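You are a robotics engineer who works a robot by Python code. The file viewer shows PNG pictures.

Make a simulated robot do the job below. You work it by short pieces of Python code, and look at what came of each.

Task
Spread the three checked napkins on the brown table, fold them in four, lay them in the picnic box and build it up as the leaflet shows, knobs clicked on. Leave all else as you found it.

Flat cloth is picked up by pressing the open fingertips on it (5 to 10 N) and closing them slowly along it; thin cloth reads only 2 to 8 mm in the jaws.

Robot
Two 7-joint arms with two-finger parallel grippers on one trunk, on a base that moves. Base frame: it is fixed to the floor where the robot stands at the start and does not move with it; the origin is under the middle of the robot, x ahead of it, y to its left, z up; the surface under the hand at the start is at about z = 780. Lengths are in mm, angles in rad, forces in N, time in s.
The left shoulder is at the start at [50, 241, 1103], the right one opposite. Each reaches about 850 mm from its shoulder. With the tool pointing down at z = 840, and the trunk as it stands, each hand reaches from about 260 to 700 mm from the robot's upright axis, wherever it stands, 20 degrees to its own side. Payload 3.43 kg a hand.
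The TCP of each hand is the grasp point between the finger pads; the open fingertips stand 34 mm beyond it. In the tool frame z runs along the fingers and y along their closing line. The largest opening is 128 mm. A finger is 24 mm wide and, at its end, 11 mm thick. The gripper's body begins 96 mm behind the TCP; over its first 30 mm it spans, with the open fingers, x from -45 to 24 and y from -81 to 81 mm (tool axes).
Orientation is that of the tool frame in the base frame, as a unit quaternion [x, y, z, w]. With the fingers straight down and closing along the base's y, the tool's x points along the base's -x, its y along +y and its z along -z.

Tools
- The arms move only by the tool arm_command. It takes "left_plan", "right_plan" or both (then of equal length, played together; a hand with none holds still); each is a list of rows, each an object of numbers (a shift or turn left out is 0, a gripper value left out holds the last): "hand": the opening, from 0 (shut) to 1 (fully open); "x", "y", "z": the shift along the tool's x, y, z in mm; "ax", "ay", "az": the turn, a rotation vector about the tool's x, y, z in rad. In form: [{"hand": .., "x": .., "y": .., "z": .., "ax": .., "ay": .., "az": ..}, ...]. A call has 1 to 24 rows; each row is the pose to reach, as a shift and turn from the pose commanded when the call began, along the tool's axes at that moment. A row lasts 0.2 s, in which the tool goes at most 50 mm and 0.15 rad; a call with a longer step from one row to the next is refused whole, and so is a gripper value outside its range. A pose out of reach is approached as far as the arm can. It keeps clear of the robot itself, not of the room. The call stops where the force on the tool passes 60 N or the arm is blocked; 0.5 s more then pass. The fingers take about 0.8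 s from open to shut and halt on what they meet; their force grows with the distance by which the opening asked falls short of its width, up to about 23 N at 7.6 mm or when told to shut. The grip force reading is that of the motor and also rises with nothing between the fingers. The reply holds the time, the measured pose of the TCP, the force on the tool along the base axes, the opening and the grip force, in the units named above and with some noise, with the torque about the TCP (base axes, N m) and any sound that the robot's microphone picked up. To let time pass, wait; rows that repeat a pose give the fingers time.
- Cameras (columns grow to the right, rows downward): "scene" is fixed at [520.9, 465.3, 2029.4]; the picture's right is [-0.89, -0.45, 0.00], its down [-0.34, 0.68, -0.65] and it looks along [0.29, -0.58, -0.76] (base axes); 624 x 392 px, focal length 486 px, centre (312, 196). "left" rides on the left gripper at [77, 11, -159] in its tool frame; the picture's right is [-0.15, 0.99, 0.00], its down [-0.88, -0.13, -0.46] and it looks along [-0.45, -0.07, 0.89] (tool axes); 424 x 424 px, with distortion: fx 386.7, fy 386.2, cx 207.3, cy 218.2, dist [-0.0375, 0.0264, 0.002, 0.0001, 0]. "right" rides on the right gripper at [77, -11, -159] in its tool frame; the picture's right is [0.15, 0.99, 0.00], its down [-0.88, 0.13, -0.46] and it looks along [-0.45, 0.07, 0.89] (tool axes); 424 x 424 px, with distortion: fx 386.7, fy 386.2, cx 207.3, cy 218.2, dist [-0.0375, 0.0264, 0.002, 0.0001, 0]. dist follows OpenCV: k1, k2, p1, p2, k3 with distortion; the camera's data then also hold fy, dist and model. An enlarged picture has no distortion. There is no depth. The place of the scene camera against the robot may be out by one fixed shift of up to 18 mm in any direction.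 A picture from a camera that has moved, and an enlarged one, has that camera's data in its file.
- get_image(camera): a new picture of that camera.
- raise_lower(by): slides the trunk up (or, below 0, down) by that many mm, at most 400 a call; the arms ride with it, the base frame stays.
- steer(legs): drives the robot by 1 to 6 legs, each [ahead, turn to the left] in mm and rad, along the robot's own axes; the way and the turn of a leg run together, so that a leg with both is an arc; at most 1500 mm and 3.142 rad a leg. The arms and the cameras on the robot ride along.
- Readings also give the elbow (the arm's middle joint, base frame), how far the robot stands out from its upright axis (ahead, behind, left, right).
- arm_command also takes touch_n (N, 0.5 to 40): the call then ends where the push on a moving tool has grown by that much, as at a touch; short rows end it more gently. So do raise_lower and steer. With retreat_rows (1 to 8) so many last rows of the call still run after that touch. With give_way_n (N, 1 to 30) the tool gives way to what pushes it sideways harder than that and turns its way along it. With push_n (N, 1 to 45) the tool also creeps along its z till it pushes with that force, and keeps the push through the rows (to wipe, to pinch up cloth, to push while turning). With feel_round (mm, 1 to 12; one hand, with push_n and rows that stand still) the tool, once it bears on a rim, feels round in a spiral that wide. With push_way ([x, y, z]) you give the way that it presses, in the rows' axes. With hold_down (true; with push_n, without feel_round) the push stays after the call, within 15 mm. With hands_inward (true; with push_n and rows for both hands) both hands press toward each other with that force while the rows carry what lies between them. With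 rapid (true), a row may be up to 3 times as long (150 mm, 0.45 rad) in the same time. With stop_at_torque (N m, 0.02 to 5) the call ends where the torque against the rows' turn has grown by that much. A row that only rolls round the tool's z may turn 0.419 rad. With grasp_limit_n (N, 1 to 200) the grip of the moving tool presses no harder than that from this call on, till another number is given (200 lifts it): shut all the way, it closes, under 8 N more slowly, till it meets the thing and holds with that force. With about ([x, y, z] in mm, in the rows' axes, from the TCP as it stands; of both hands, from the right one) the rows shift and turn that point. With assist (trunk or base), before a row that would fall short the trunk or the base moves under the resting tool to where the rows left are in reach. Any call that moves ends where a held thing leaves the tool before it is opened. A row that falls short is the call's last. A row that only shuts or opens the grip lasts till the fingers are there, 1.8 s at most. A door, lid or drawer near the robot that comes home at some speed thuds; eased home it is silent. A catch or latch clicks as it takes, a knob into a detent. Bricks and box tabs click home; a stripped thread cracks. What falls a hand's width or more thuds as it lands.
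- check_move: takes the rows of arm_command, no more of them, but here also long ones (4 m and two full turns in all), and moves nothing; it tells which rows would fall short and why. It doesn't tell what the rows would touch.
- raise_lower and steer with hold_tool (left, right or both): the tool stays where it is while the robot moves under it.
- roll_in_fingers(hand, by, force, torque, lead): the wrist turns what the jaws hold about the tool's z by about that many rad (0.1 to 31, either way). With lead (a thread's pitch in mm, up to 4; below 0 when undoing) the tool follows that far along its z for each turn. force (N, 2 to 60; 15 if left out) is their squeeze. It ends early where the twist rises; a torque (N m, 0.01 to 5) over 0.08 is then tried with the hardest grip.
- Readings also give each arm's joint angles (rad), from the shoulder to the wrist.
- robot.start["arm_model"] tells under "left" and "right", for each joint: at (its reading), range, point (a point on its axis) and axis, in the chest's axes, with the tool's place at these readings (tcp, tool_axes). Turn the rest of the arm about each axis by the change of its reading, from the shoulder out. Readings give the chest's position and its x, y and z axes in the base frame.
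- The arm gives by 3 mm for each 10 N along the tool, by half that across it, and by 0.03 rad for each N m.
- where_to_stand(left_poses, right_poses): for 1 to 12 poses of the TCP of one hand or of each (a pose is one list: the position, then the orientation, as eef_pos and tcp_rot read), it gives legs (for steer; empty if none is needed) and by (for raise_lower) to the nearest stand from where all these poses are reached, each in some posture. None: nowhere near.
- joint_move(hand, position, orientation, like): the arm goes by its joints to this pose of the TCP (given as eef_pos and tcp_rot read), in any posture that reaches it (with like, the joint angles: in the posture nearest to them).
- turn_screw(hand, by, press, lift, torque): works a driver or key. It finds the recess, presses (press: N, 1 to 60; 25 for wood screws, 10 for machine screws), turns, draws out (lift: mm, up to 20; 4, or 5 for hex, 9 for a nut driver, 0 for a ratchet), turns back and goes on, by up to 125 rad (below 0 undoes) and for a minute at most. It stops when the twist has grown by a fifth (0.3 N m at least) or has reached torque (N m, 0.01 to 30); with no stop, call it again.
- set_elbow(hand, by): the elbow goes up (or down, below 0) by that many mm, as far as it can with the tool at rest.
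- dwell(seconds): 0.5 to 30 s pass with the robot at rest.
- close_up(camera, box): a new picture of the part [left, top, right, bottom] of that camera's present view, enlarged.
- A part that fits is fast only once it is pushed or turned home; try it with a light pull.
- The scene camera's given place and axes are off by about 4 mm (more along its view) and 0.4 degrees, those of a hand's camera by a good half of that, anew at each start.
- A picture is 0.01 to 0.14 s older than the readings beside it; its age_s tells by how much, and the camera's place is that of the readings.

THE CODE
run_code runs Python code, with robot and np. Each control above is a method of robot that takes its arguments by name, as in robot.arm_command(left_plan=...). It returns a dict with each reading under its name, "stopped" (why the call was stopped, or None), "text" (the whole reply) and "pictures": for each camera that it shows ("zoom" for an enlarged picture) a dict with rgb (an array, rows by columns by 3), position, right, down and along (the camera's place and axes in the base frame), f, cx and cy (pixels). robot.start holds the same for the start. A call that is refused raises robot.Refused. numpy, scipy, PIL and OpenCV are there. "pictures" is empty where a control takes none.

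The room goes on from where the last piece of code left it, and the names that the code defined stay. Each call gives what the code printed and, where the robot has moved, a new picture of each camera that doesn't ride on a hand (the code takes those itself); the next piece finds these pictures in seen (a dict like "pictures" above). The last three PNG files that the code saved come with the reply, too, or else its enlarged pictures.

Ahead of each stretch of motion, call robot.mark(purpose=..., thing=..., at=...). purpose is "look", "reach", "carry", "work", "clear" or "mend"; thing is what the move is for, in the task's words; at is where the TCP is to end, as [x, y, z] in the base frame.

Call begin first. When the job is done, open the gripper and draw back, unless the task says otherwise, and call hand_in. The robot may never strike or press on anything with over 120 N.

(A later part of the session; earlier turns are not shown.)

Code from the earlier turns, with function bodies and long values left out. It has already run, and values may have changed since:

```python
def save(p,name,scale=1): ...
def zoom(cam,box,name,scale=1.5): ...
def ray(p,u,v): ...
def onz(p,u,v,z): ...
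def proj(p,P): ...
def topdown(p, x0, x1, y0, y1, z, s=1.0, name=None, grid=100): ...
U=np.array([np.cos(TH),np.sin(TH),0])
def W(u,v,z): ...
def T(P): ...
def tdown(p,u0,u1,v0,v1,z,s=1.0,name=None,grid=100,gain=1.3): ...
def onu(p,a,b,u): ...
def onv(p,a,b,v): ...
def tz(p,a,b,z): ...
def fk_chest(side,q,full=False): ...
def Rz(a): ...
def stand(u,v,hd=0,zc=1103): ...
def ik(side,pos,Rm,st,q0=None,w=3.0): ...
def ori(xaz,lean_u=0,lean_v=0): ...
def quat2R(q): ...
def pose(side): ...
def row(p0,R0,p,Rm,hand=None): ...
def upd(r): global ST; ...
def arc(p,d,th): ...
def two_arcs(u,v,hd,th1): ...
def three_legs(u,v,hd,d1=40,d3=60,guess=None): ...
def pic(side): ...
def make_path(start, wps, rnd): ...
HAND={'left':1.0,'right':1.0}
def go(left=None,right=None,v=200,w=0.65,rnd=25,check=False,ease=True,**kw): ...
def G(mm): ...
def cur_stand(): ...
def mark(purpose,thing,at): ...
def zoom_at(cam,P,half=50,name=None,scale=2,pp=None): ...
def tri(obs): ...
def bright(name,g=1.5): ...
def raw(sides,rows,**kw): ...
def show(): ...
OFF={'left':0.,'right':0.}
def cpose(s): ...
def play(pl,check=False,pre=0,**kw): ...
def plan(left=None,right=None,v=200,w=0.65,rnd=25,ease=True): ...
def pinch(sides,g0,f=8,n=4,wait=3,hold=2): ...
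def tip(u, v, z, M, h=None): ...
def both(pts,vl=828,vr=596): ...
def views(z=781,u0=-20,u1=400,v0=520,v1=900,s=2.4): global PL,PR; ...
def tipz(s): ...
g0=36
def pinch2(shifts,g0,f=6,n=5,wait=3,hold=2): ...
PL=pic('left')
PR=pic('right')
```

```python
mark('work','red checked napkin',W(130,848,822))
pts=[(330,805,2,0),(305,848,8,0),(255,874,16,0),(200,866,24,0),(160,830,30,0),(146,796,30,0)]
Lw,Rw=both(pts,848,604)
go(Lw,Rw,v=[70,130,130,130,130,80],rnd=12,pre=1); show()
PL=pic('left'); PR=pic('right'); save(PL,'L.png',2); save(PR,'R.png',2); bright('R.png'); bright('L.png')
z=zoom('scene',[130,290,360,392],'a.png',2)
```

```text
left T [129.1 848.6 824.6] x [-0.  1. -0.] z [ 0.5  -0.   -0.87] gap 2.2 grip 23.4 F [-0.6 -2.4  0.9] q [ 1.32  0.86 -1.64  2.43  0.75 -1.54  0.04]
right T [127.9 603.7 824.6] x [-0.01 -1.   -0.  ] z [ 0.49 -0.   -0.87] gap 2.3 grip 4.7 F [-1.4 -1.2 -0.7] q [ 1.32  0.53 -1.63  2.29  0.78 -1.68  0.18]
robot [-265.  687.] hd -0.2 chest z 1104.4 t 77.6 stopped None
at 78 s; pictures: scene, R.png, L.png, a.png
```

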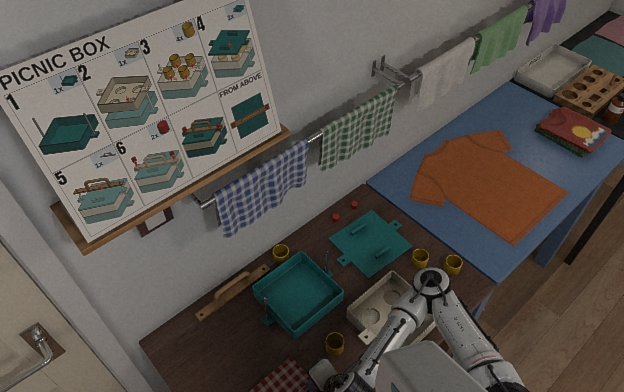

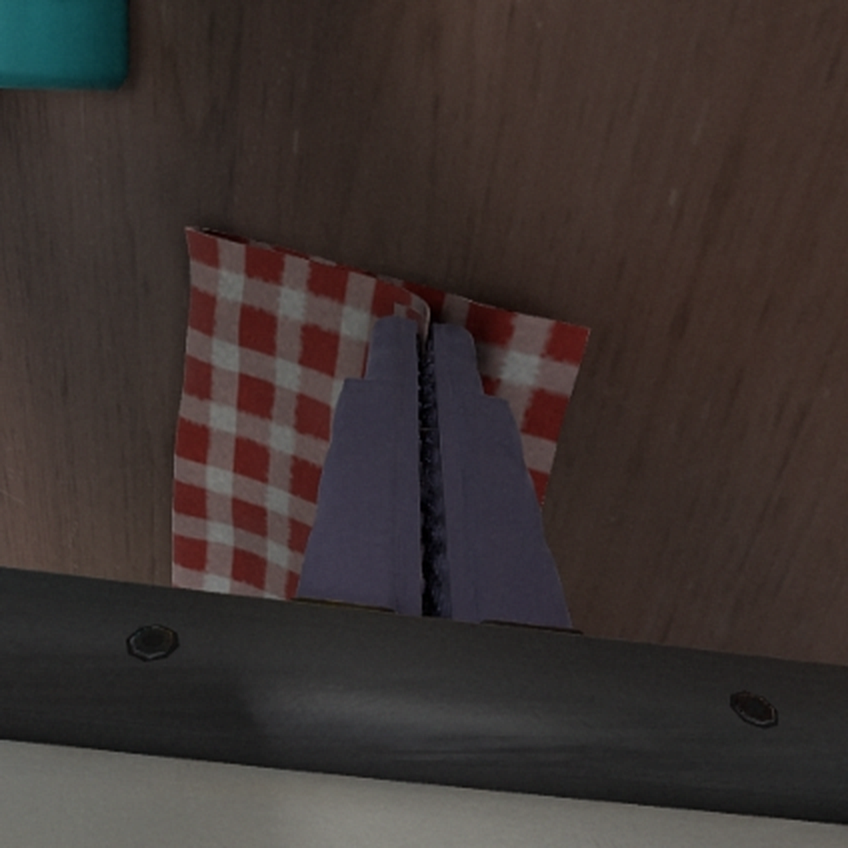

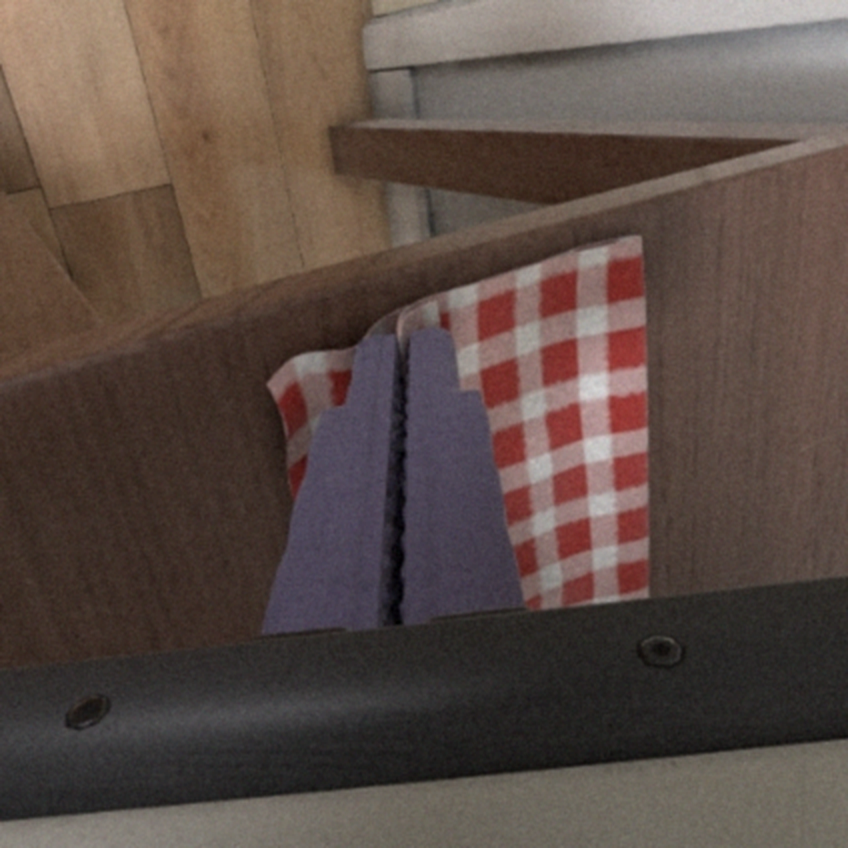

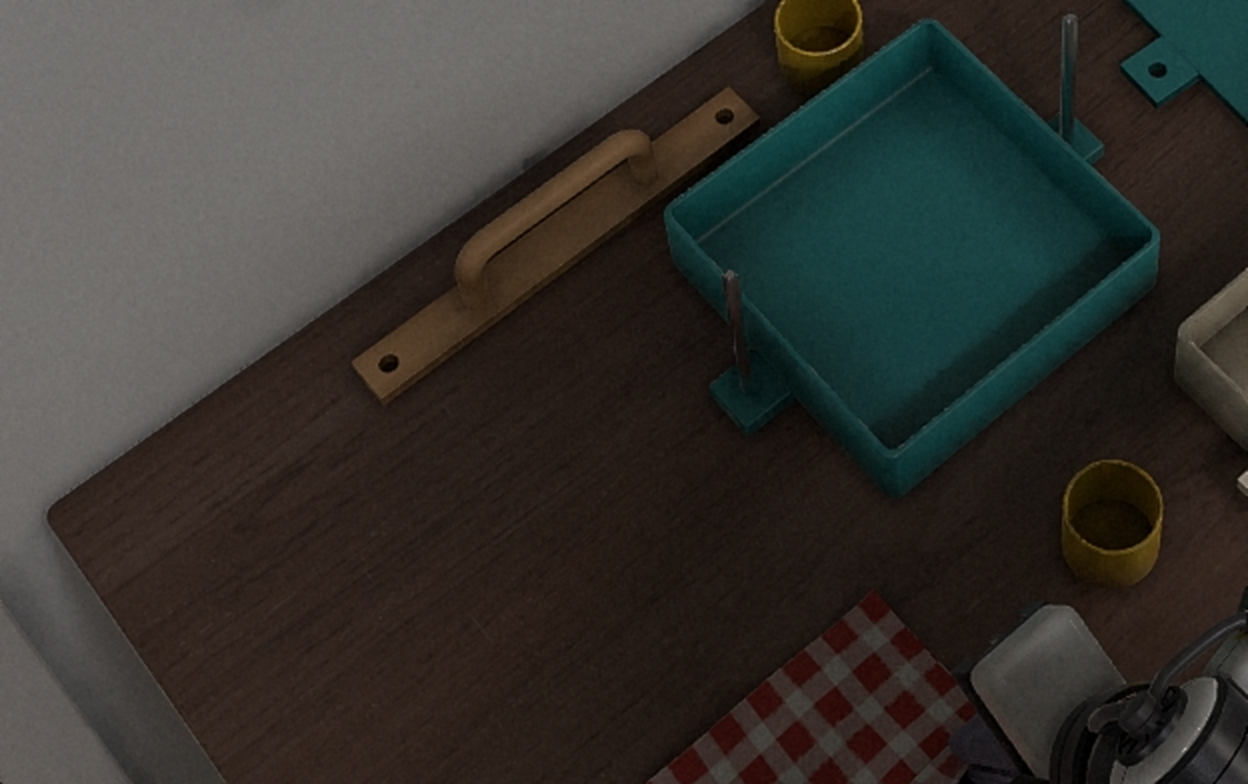

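```python
print('near R',tz(PR,590/2,328/2,781),'near L',tz(PL,268/2,383/2,785),'fold R',tz(PR,186/2,228/2,784),'fold L',tz(PL,641/2,237/2,784))
for s in('left','right'):
    p,Rm=pose(s); print(T(p+34*Rm[:,2]))
```

```text
near R [103.93 584.26 781.  ] near L [108.46 853.04 785.  ] fold R [237.42 588.81 784.  ] fold L [238.79 860.28 784.  ]
[145.91 848.56 795.07]
[144.68 603.67 795.01]
at 78 s; pictures: none, as the robot has not moved
```

```python
mark('clear','red checked napkin',W(170,835,960))
Lw,Rw=both([(143,796,30,G(22)),(122,812,28,G(34)),(110,850,20,G(60))],848,604)
Lw.append(tip(170,835,930,ori(90,0),1)); Rw.append(tip(170,612,930,ori(-90,0),1))
go(Lw,Rw,v=[8,50,100,150],rnd=8); show()
views(u0=40,u1=320,s=2.8)
```

```text
left T [169.1 834.7 964.8] x [0.01 1.   0.  ] z [-0.  0. -1.] gap 128.0 grip 0.1 F [-1.5 -1.7 -1.5] q [ 1.66  0.65 -1.37  1.82  1.7  -1.8  -0.38]
right T [168.9 613.7 964.6] x [ 0.01 -1.    0.  ] z [ 0. -0. -1.] gap 128.0 grip 0.0 F [ 0.  -0.3 -1.9] q [ 1.67  0.42 -1.39  1.71  1.69 -1.78 -0.27]
robot [-265.  687.] hd -0.2 chest z 1104.0 t 80.5 stopped None
at 80 s; pictures: scene, a.png, b.png
```

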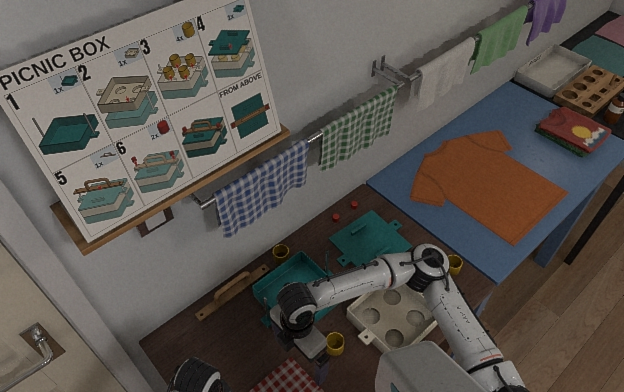

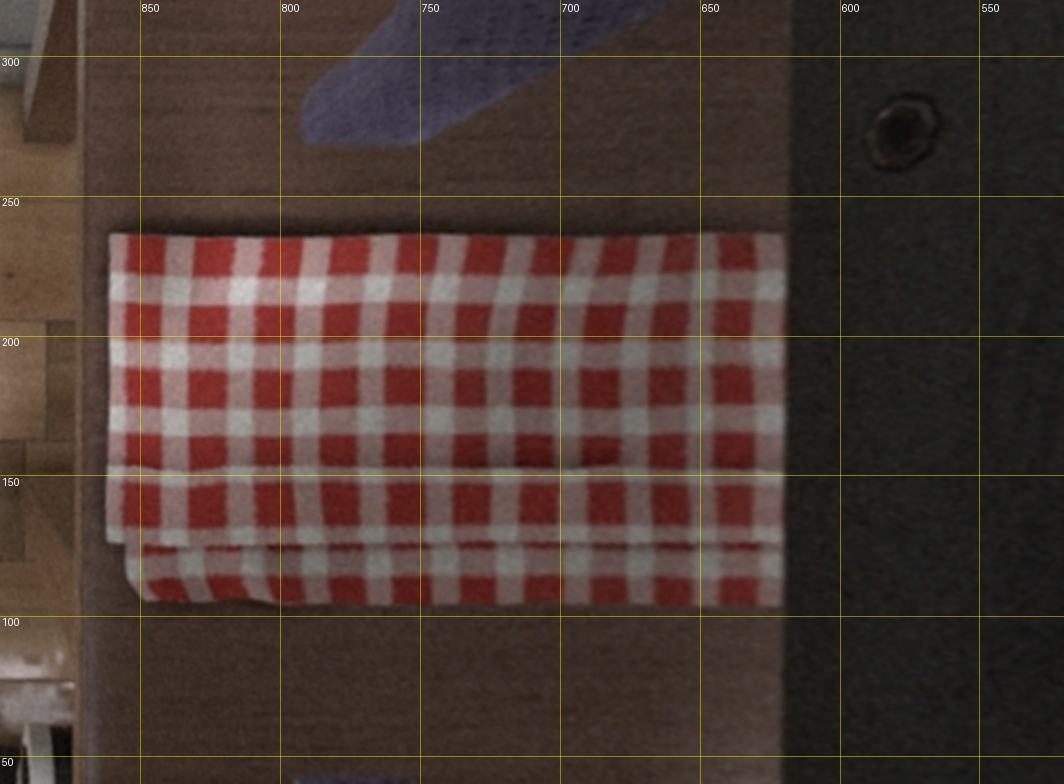

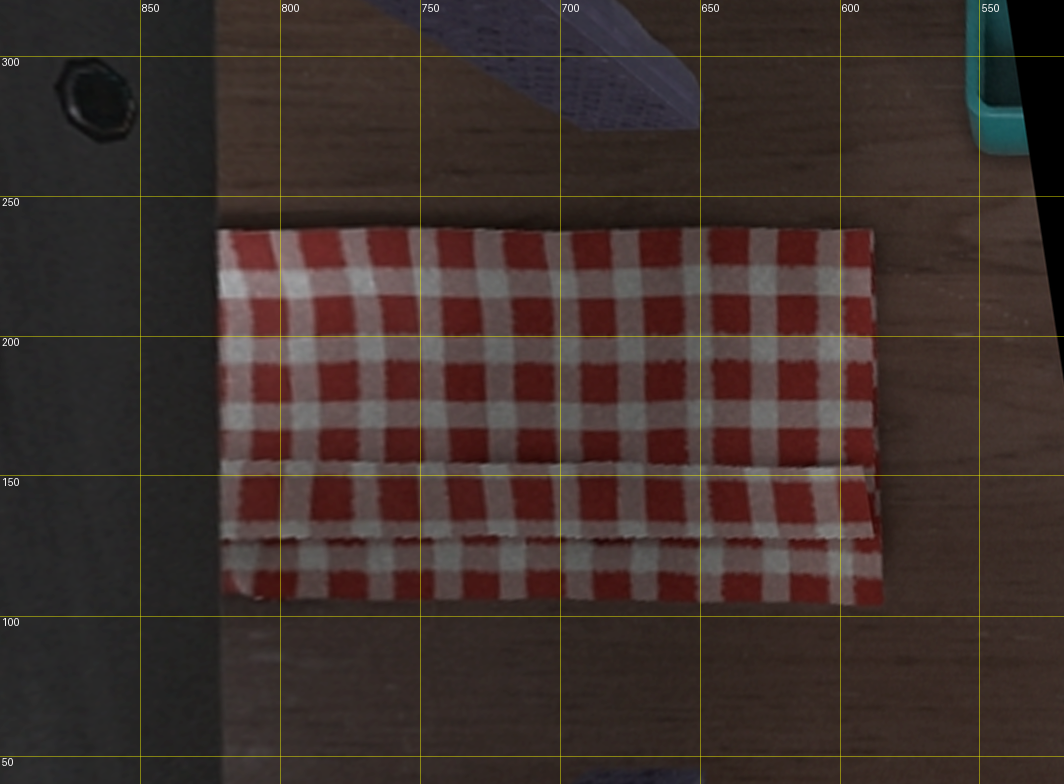

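```python
zl=zoom_at('left',W(160,820,783),65,'a.png',2.2,pp=PL); bright('a.png')
zr=zoom_at('right',W(160,625,783),65,'b.png',2.2,pp=PR); bright('b.png',1.8)
zs=zoom('scene',[250,350,330,392],'c.png',2); bright('c.png')
```

```text
at 80 s; pictures: a.png, b.png, c.png
```

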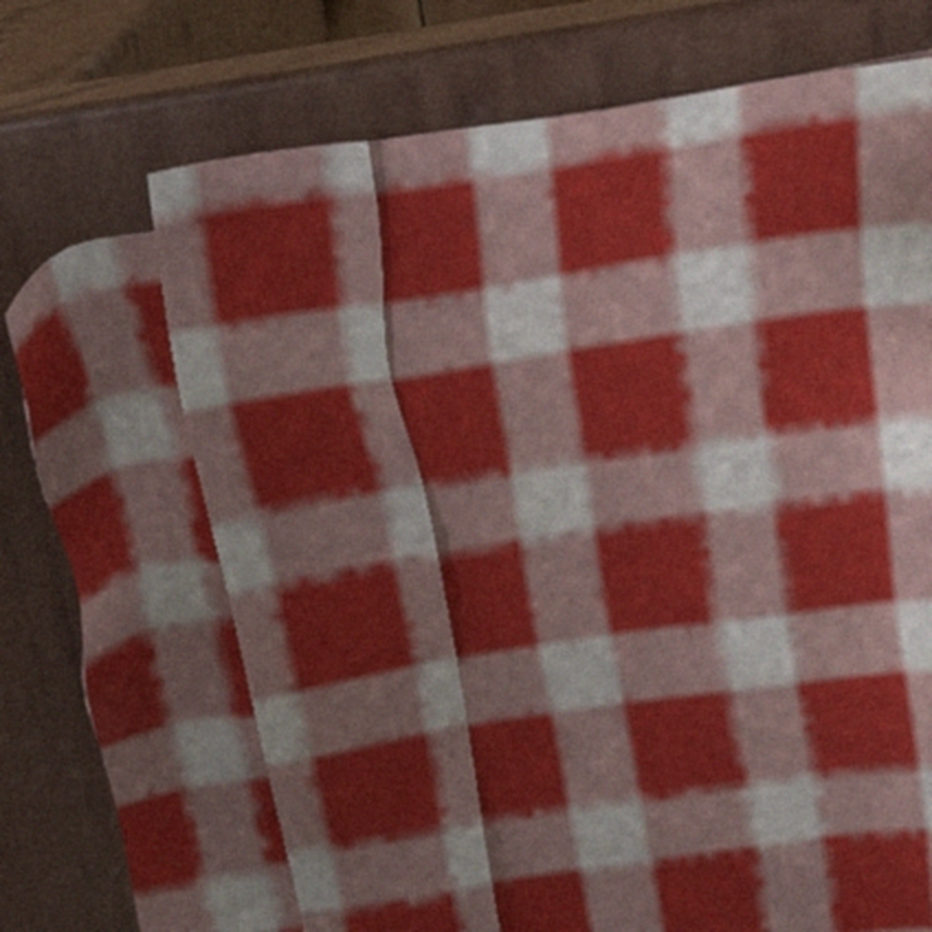

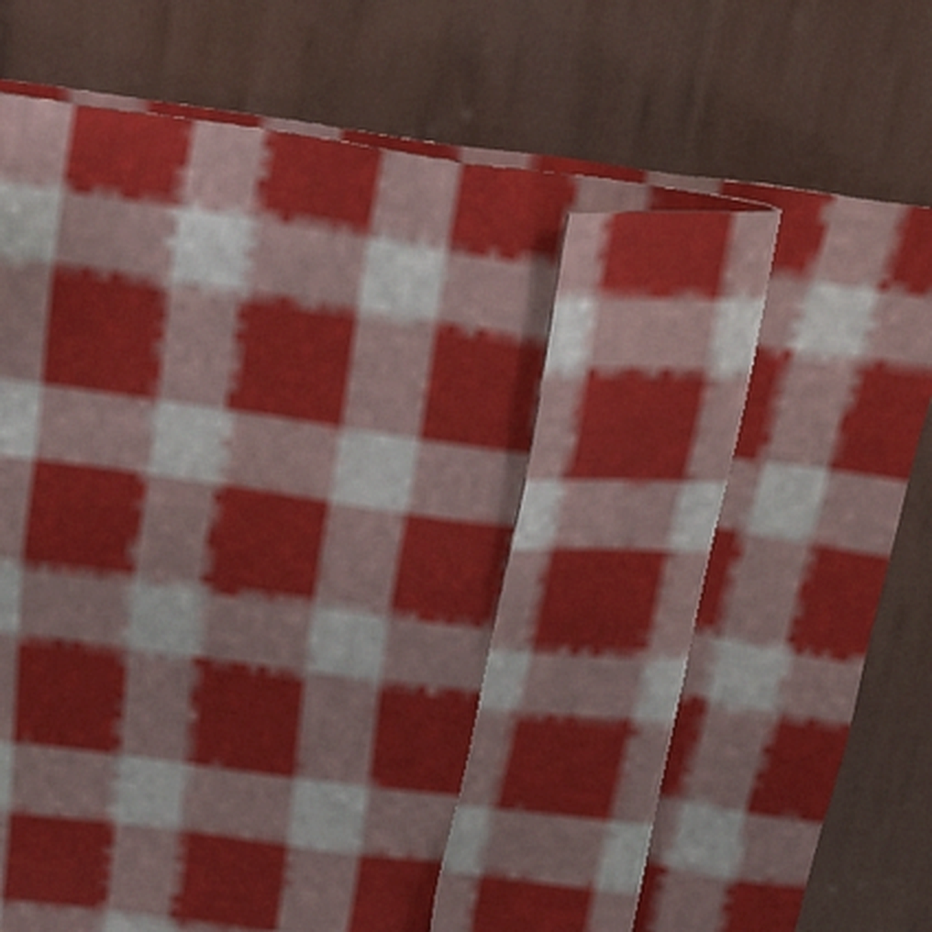

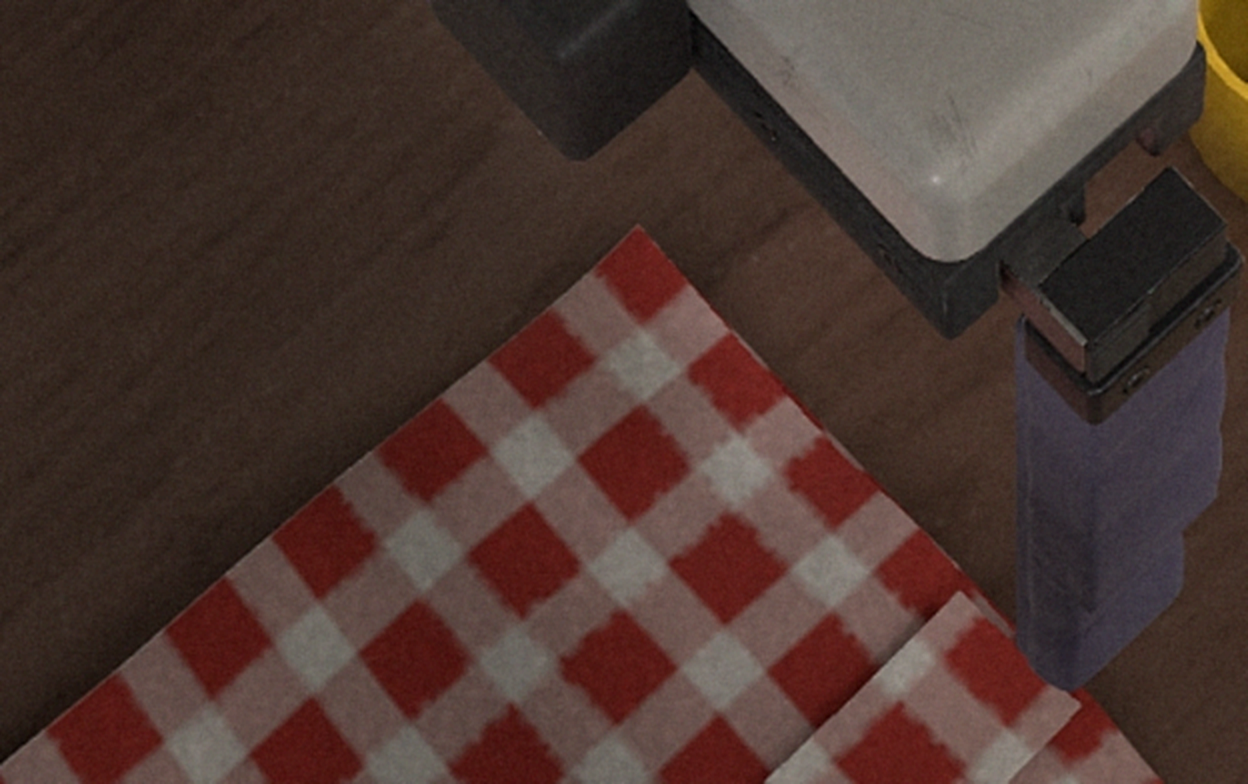

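```python
g0=42
mark('mend','red checked napkin',W(211,847,817))
go([tip(210,847,830,ori(90),G(g0)),tip(210,847,788,ori(90),G(g0))],[tip(211,603,830,ori(-90),G(g0)),tip(211,603,788,ori(-90),G(g0))],v=[160,90])
r=pinch2({'left':-21*U,'right':-21*U},g0,f=6.5,wait=4); show()
PL=pic('left'); PR=pic('right'); save(PL,'L.png',2); save(PR,'R.png',2); bright('R.png'); bright('L.png')
```

```text
left T [191.4 846.9 816.3] x [-0.01  1.   -0.  ] z [ 0.01 -0.   -1.  ] gap 3.8 grip 3.8 F [ 0.6 -1.2  8.5] q [ 1.41  0.68 -1.53  1.78  1.42 -1.53 -0.46]
right T [191.5 602.5 816.2] x [-0. -1. -0.] z [ 0.01  0.   -1.  ] gap 4.0 grip 17.6 F [ 0.6 -1.   5.4] q [ 1.42  0.45 -1.55  1.67  1.43 -1.54 -0.35]
robot [-265.  687.] hd -0.2 chest z 1104.4 t 84.9 stopped None
at 85 s; pictures: scene, R.png, L.png
```

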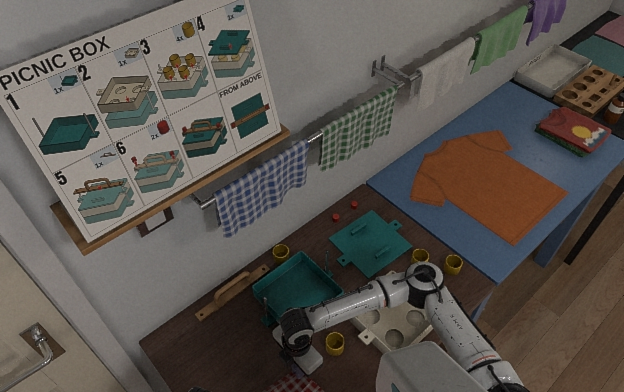

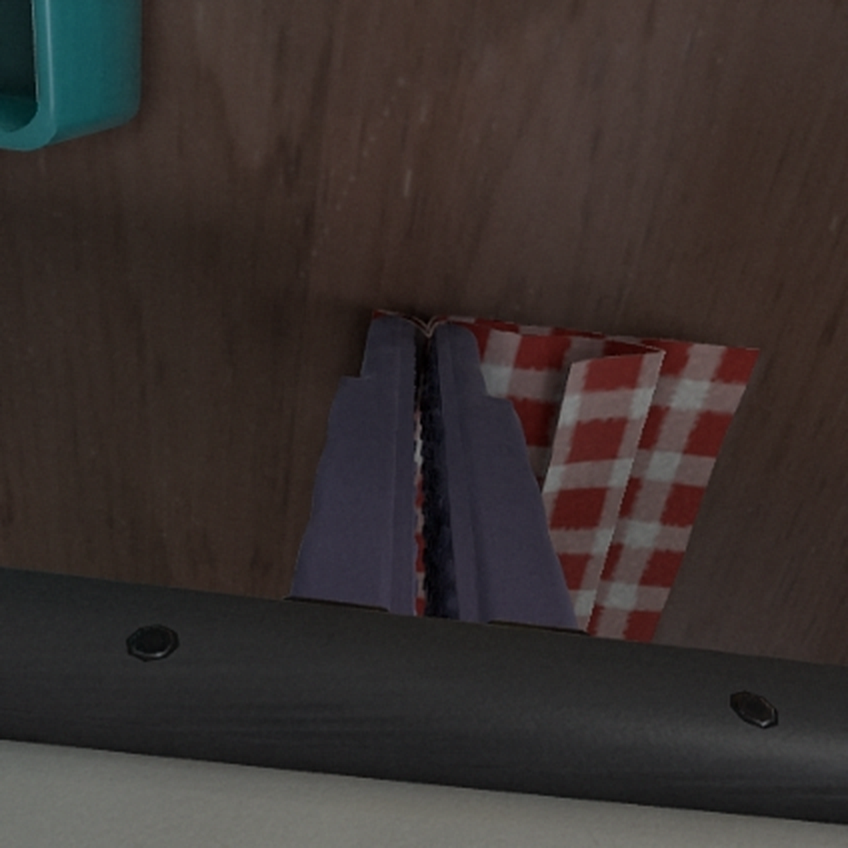

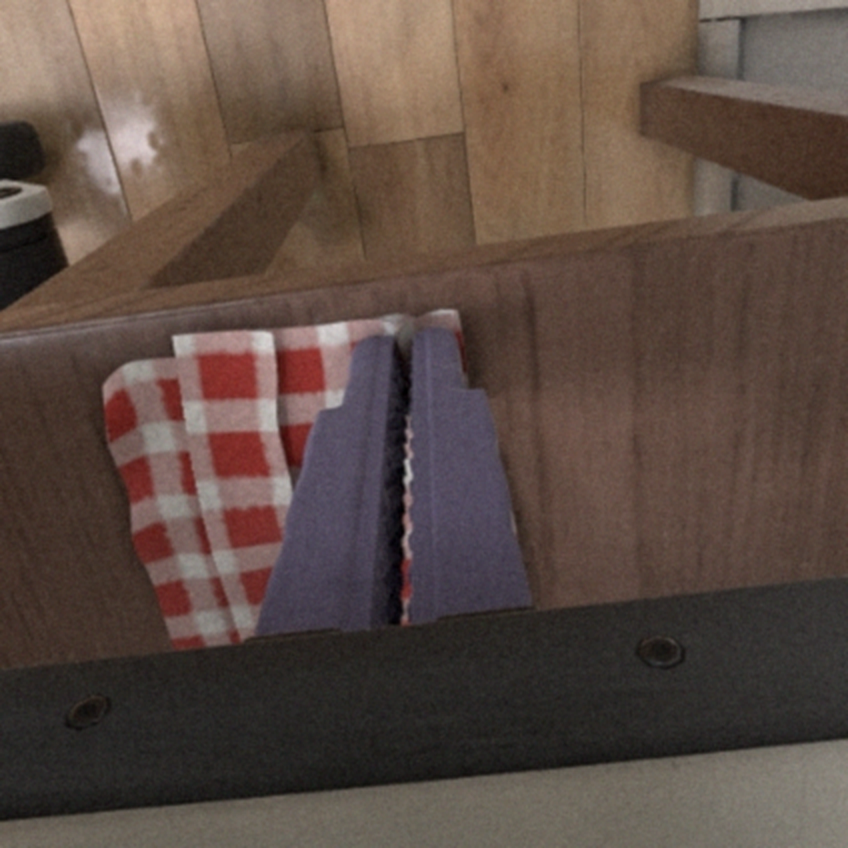

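```python
mark('mend','red checked napkin',W(120,847,945))
Lw,Rw=both([(189,800,0,0),(160,870,0,0),(110,912,0,0)],847,603)
go(Lw,Rw,v=[50,150,170],rnd=12,pre=1); show()
PL=pic('left'); PR=pic('right'); save(PL,'L.png',2); save(PR,'R.png',2); bright('R.png'); bright('L.png')
```

```text
left T [110.2 847.6 946.3] x [0. 1. 0.] z [-0.01  0.   -1.  ] gap 2.0 grip 22.8 F [ 0.1 -1.4 -0.2] q [ 1.64  0.76 -1.37  2.07  1.74 -1.77 -0.24]
right T [109.5 603.2 945.4] x [-0. -1.  0.] z [-0.01 -0.   -1.  ] gap 3.8 grip 17.1 F [-0.2  0.3 -0.9] q [ 1.64  0.5  -1.38  1.96  1.72 -1.76 -0.09]
robot [-265.  687.] hd -0.2 chest z 1102.2 t 87.3 stopped None
at 87 s; pictures: scene, R.png, L.png
```

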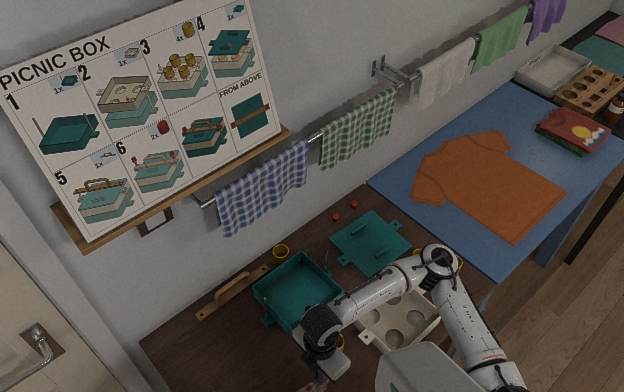

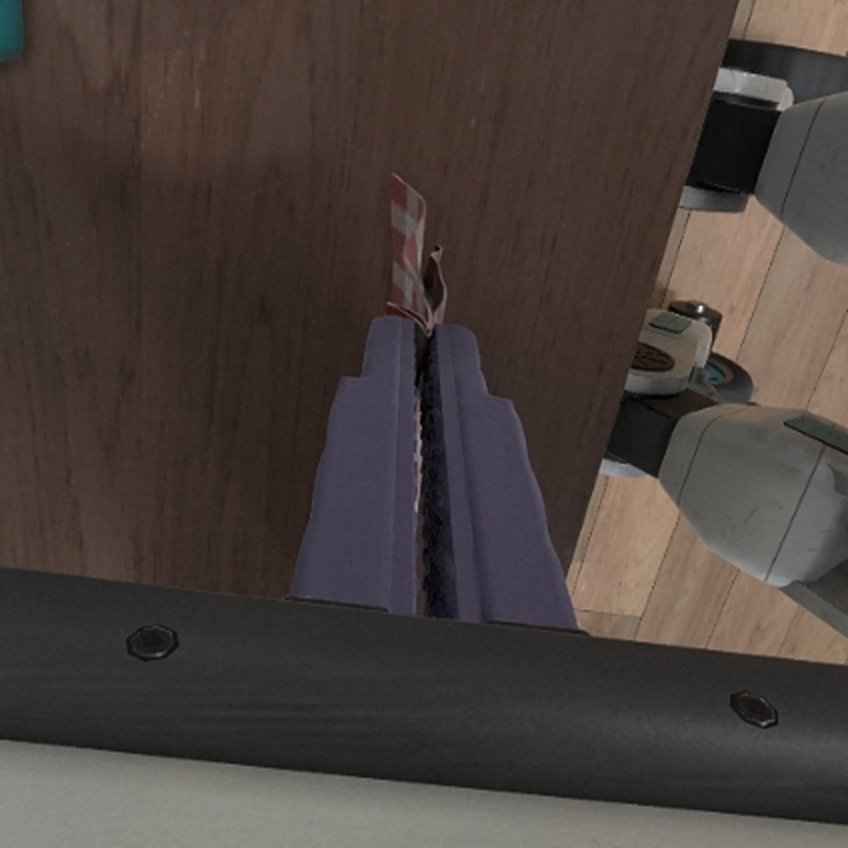

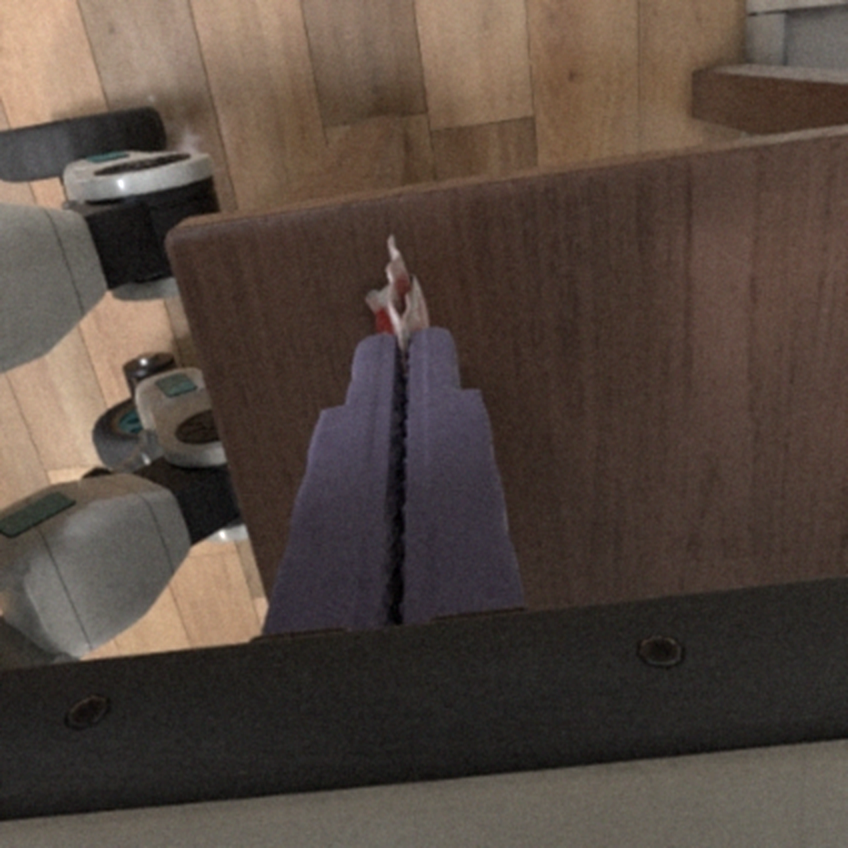

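```python
z=zoom('right',[165,75,265,175],'a.png',2.2); bright('a.png',1.8)
z=zoom('left',[150,95,250,195],'b.png',2.2); bright('b.png')
zs=zoom('scene',[270,350,350,392],'c.png',2); bright('c.png')
```

```text
at 89 s; pictures: a.png, b.png, c.png
```

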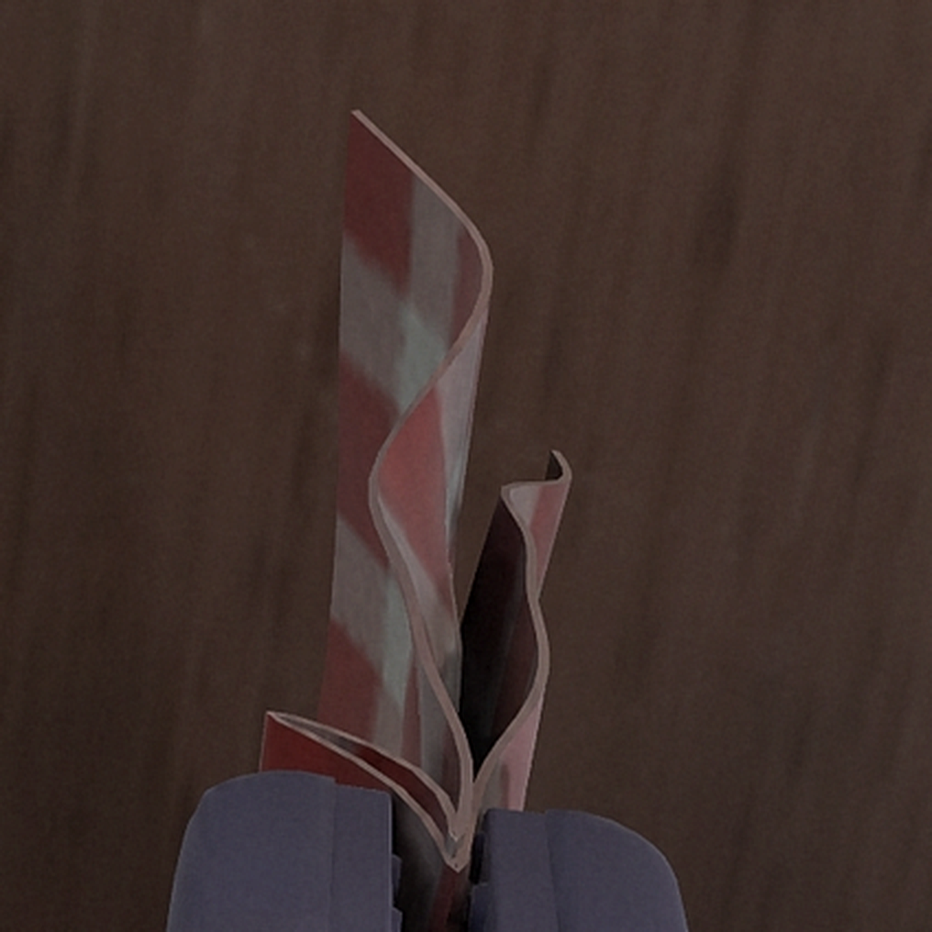

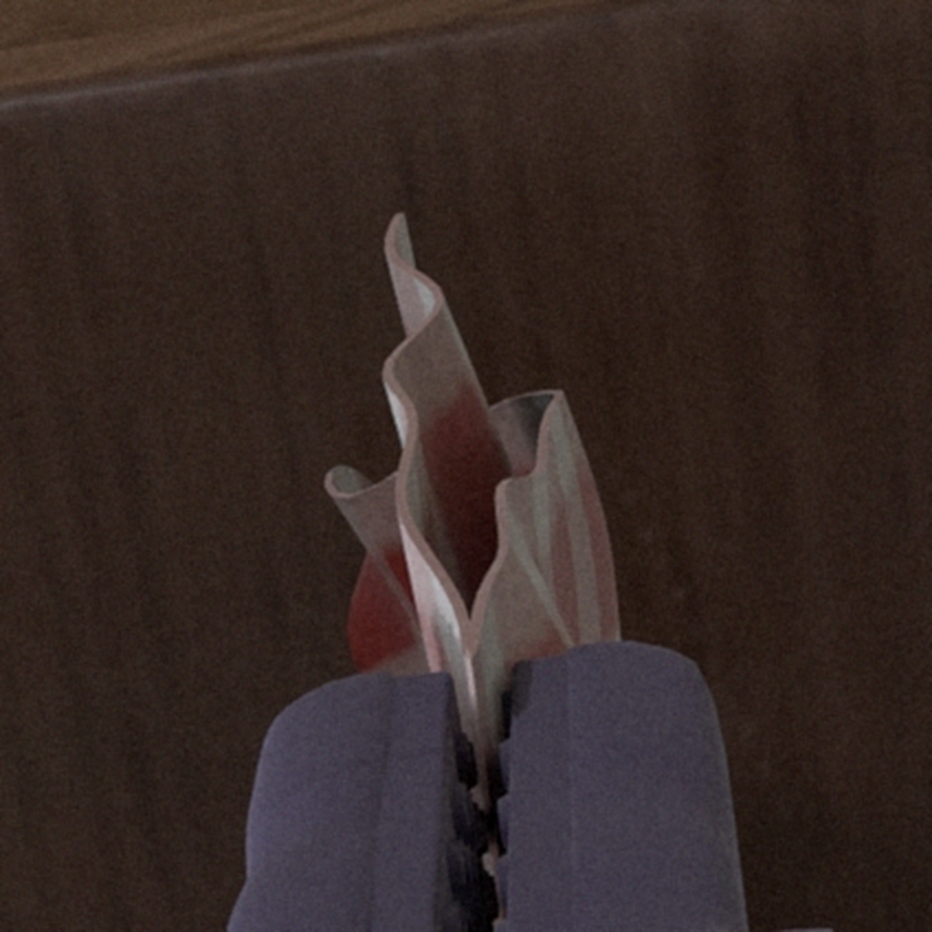

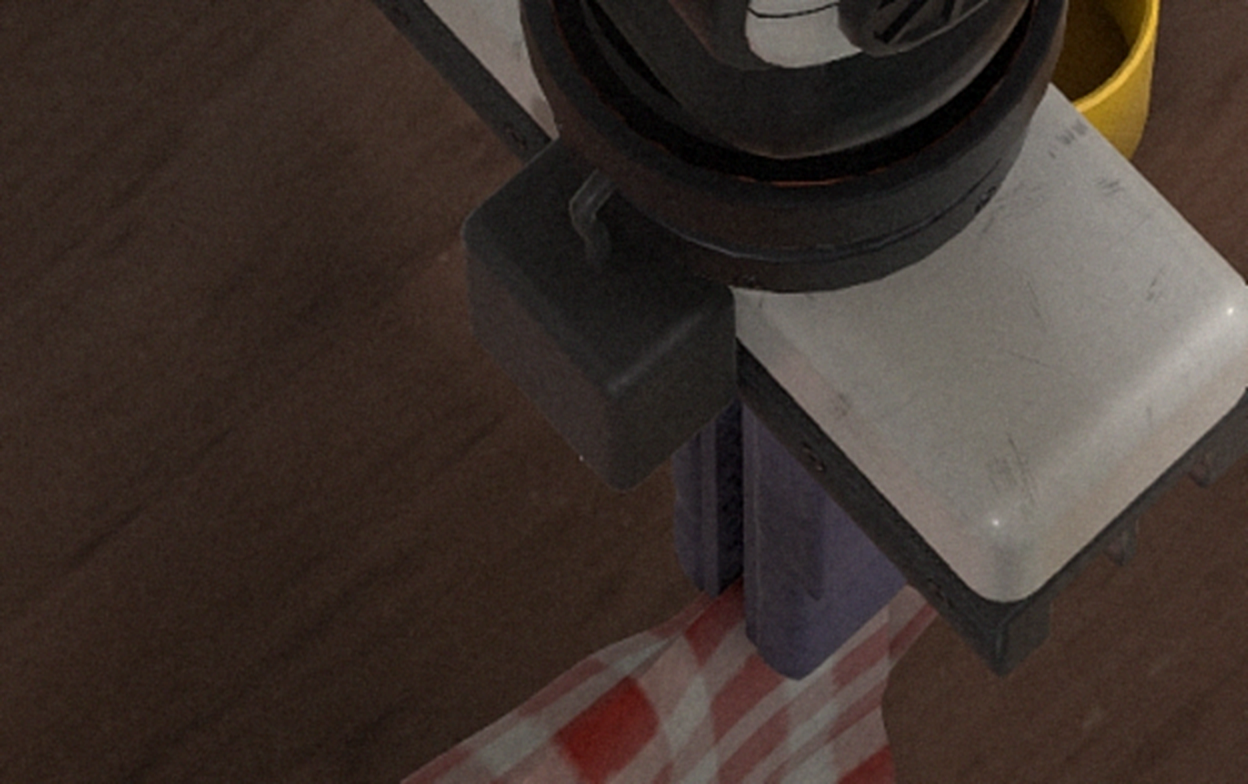

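```python
mark('mend','red checked napkin',W(266,843,820))
Lw=[tip(168,844,872,ori(90),0),tip(262,843,797,ori(90),0),tip(266,843,787,ori(90),0)]
Rw=[tip(118,603,872,ori(-90),0),tip(212,603,797,ori(-90),0),tip(216,603,787,ori(-90),0)]
go(Lw,Rw,v=[90,110,50],rnd=8); show()
PL=pic('left'); PR=pic('right'); save(PL,'L.png',2); save(PR,'R.png',2); bright('R.png'); bright('L.png')
z=zoom('scene',[180,320,340,392],'a.png',2)
```

```text
left T [265.4 841.9 820.1] x [0. 1. 0.] z [-0.  0. -1.] gap 2.0 grip 23.3 F [-1.1 -0.2  0.8] q [ 1.44  0.52 -1.51  1.41  1.45 -1.54 -0.67]
right T [216.6 603.4 820.8] x [-0. -1. -0.] z [ 0.  0. -1.] gap 4.0 grip 17.1 F [-0.7 -0.4 -0.9] q [ 1.43  0.41 -1.52  1.55  1.44 -1.56 -0.43]
robot [-265.  687.] hd -0.2 chest z 1103.8 t 92.2 stopped None
at 92 s; pictures: scene, R.png, L.png, a.png
```

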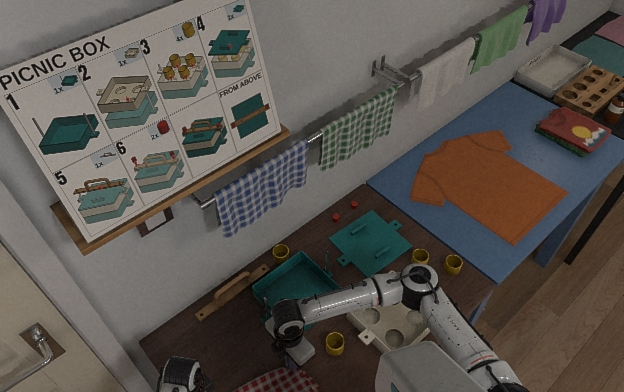

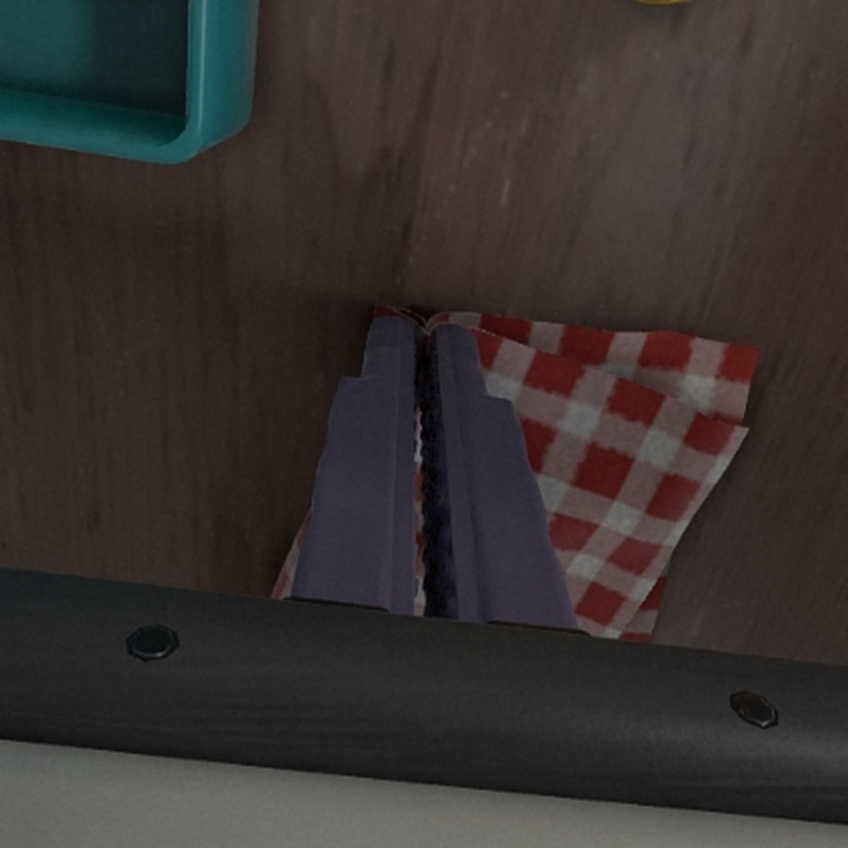

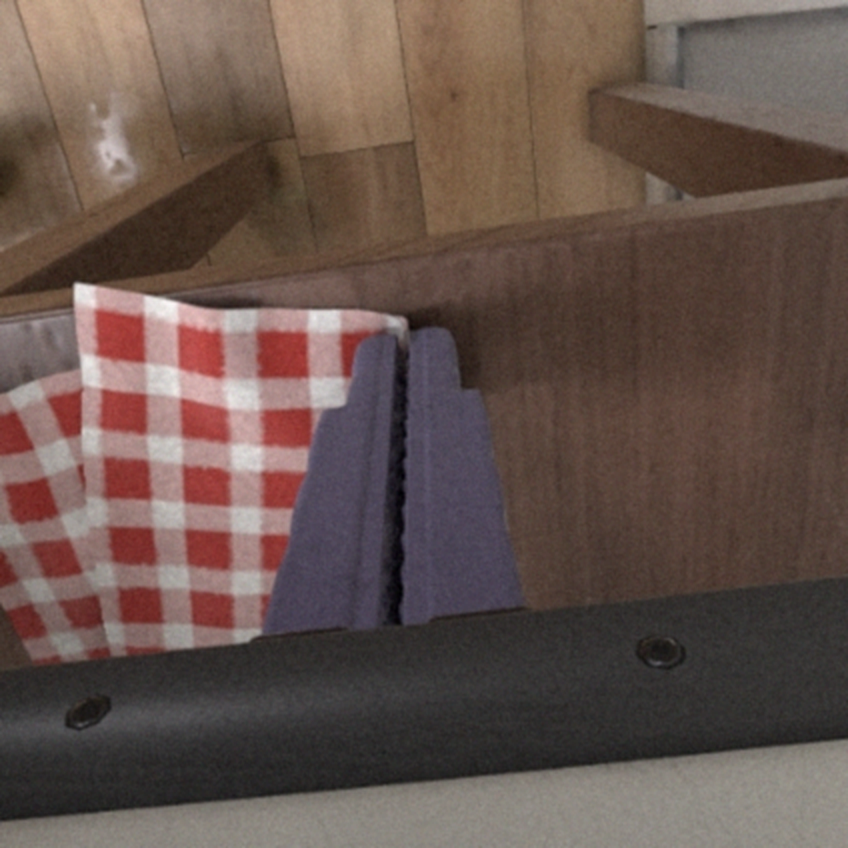

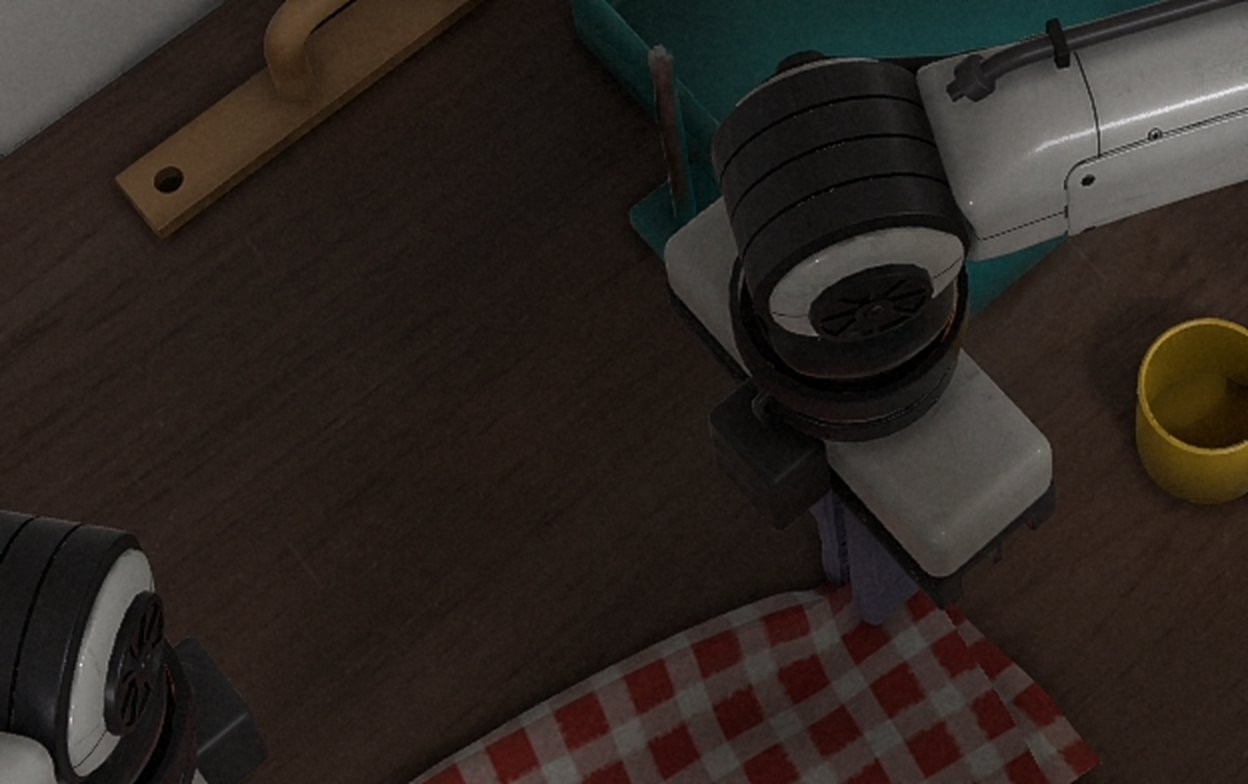

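```python
print('top NL',tz(PL,75/2,283/2,783),'bot edge',tz(PL,0/2,393/2,781),tz(PL,80/2,370/2,781),'bot NR',tz(PR,760/2,347/2,781),'top NR',tz(PR,747/2,428/2,783))
mark('mend','red checked napkin',W(266,828,819))
go([tip(268,828,786,ori(90),0)],[tip(218,589,785,ori(-90),0)],v=35)
def unpinch(shifts,g1,f=4,n=5,wait=3):
    args={}
    for s,d in shifts.items():
        p0,R0=pose(s); dl=R0.T@np.asarray(d,float)
        rows=[{'z':0.0} for i in range(wait)]
        for i in range(n):
            k=(i+1)/n; rows.append({'hand':G(g1)*k,'x':float(dl[0]*k),'y':float(dl[1]*k),'z':float(dl[2]*k)})
        args[s+'_plan']=rows
    r=upd(robot.arm_command(**args,push_n=f))
    for s in shifts: HAND[s]=G(g1); OFF[s]=0.4*f
    if r['stopped']: print('STOPPED',r['stopped'])
    return r
r=unpinch({'right':22*U},48); show()
PL=pic('left'); PR=pic('right'); save(PL,'L.png',2); save(PR,'R.png',2); bright('R.png'); bright('L.png')
```

```text
top NL [180.86 876.97 783.  ] bot edge [147.85 849.31 781.  ] [172.84 852.59 781.  ] bot NR [122.58 586.17 781.  ] top NR [118.82 609.8  783.  ]
left T [267.9 828.3 820.4] x [0. 1. 0.] z [-0.  0. -1.] gap 2.0 grip 22.9 F [-0.4  0.5  0.5] q [ 1.44  0.48 -1.51  1.38  1.45 -1.55 -0.66]
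right T [239.3 588.9 815.9] x [-0. -1. -0.] z [-0.01  0.   -1.  ] gap 47.9 grip 0.2 F [-2.1  0.2  2.7] q [ 1.42  0.41 -1.51  1.46  1.44 -1.55 -0.53]
robot [-265.  687.] hd -0.2 chest z 1103.8 t 95.2 stopped None
at 95 s; pictures: scene, R.png, L.png
```

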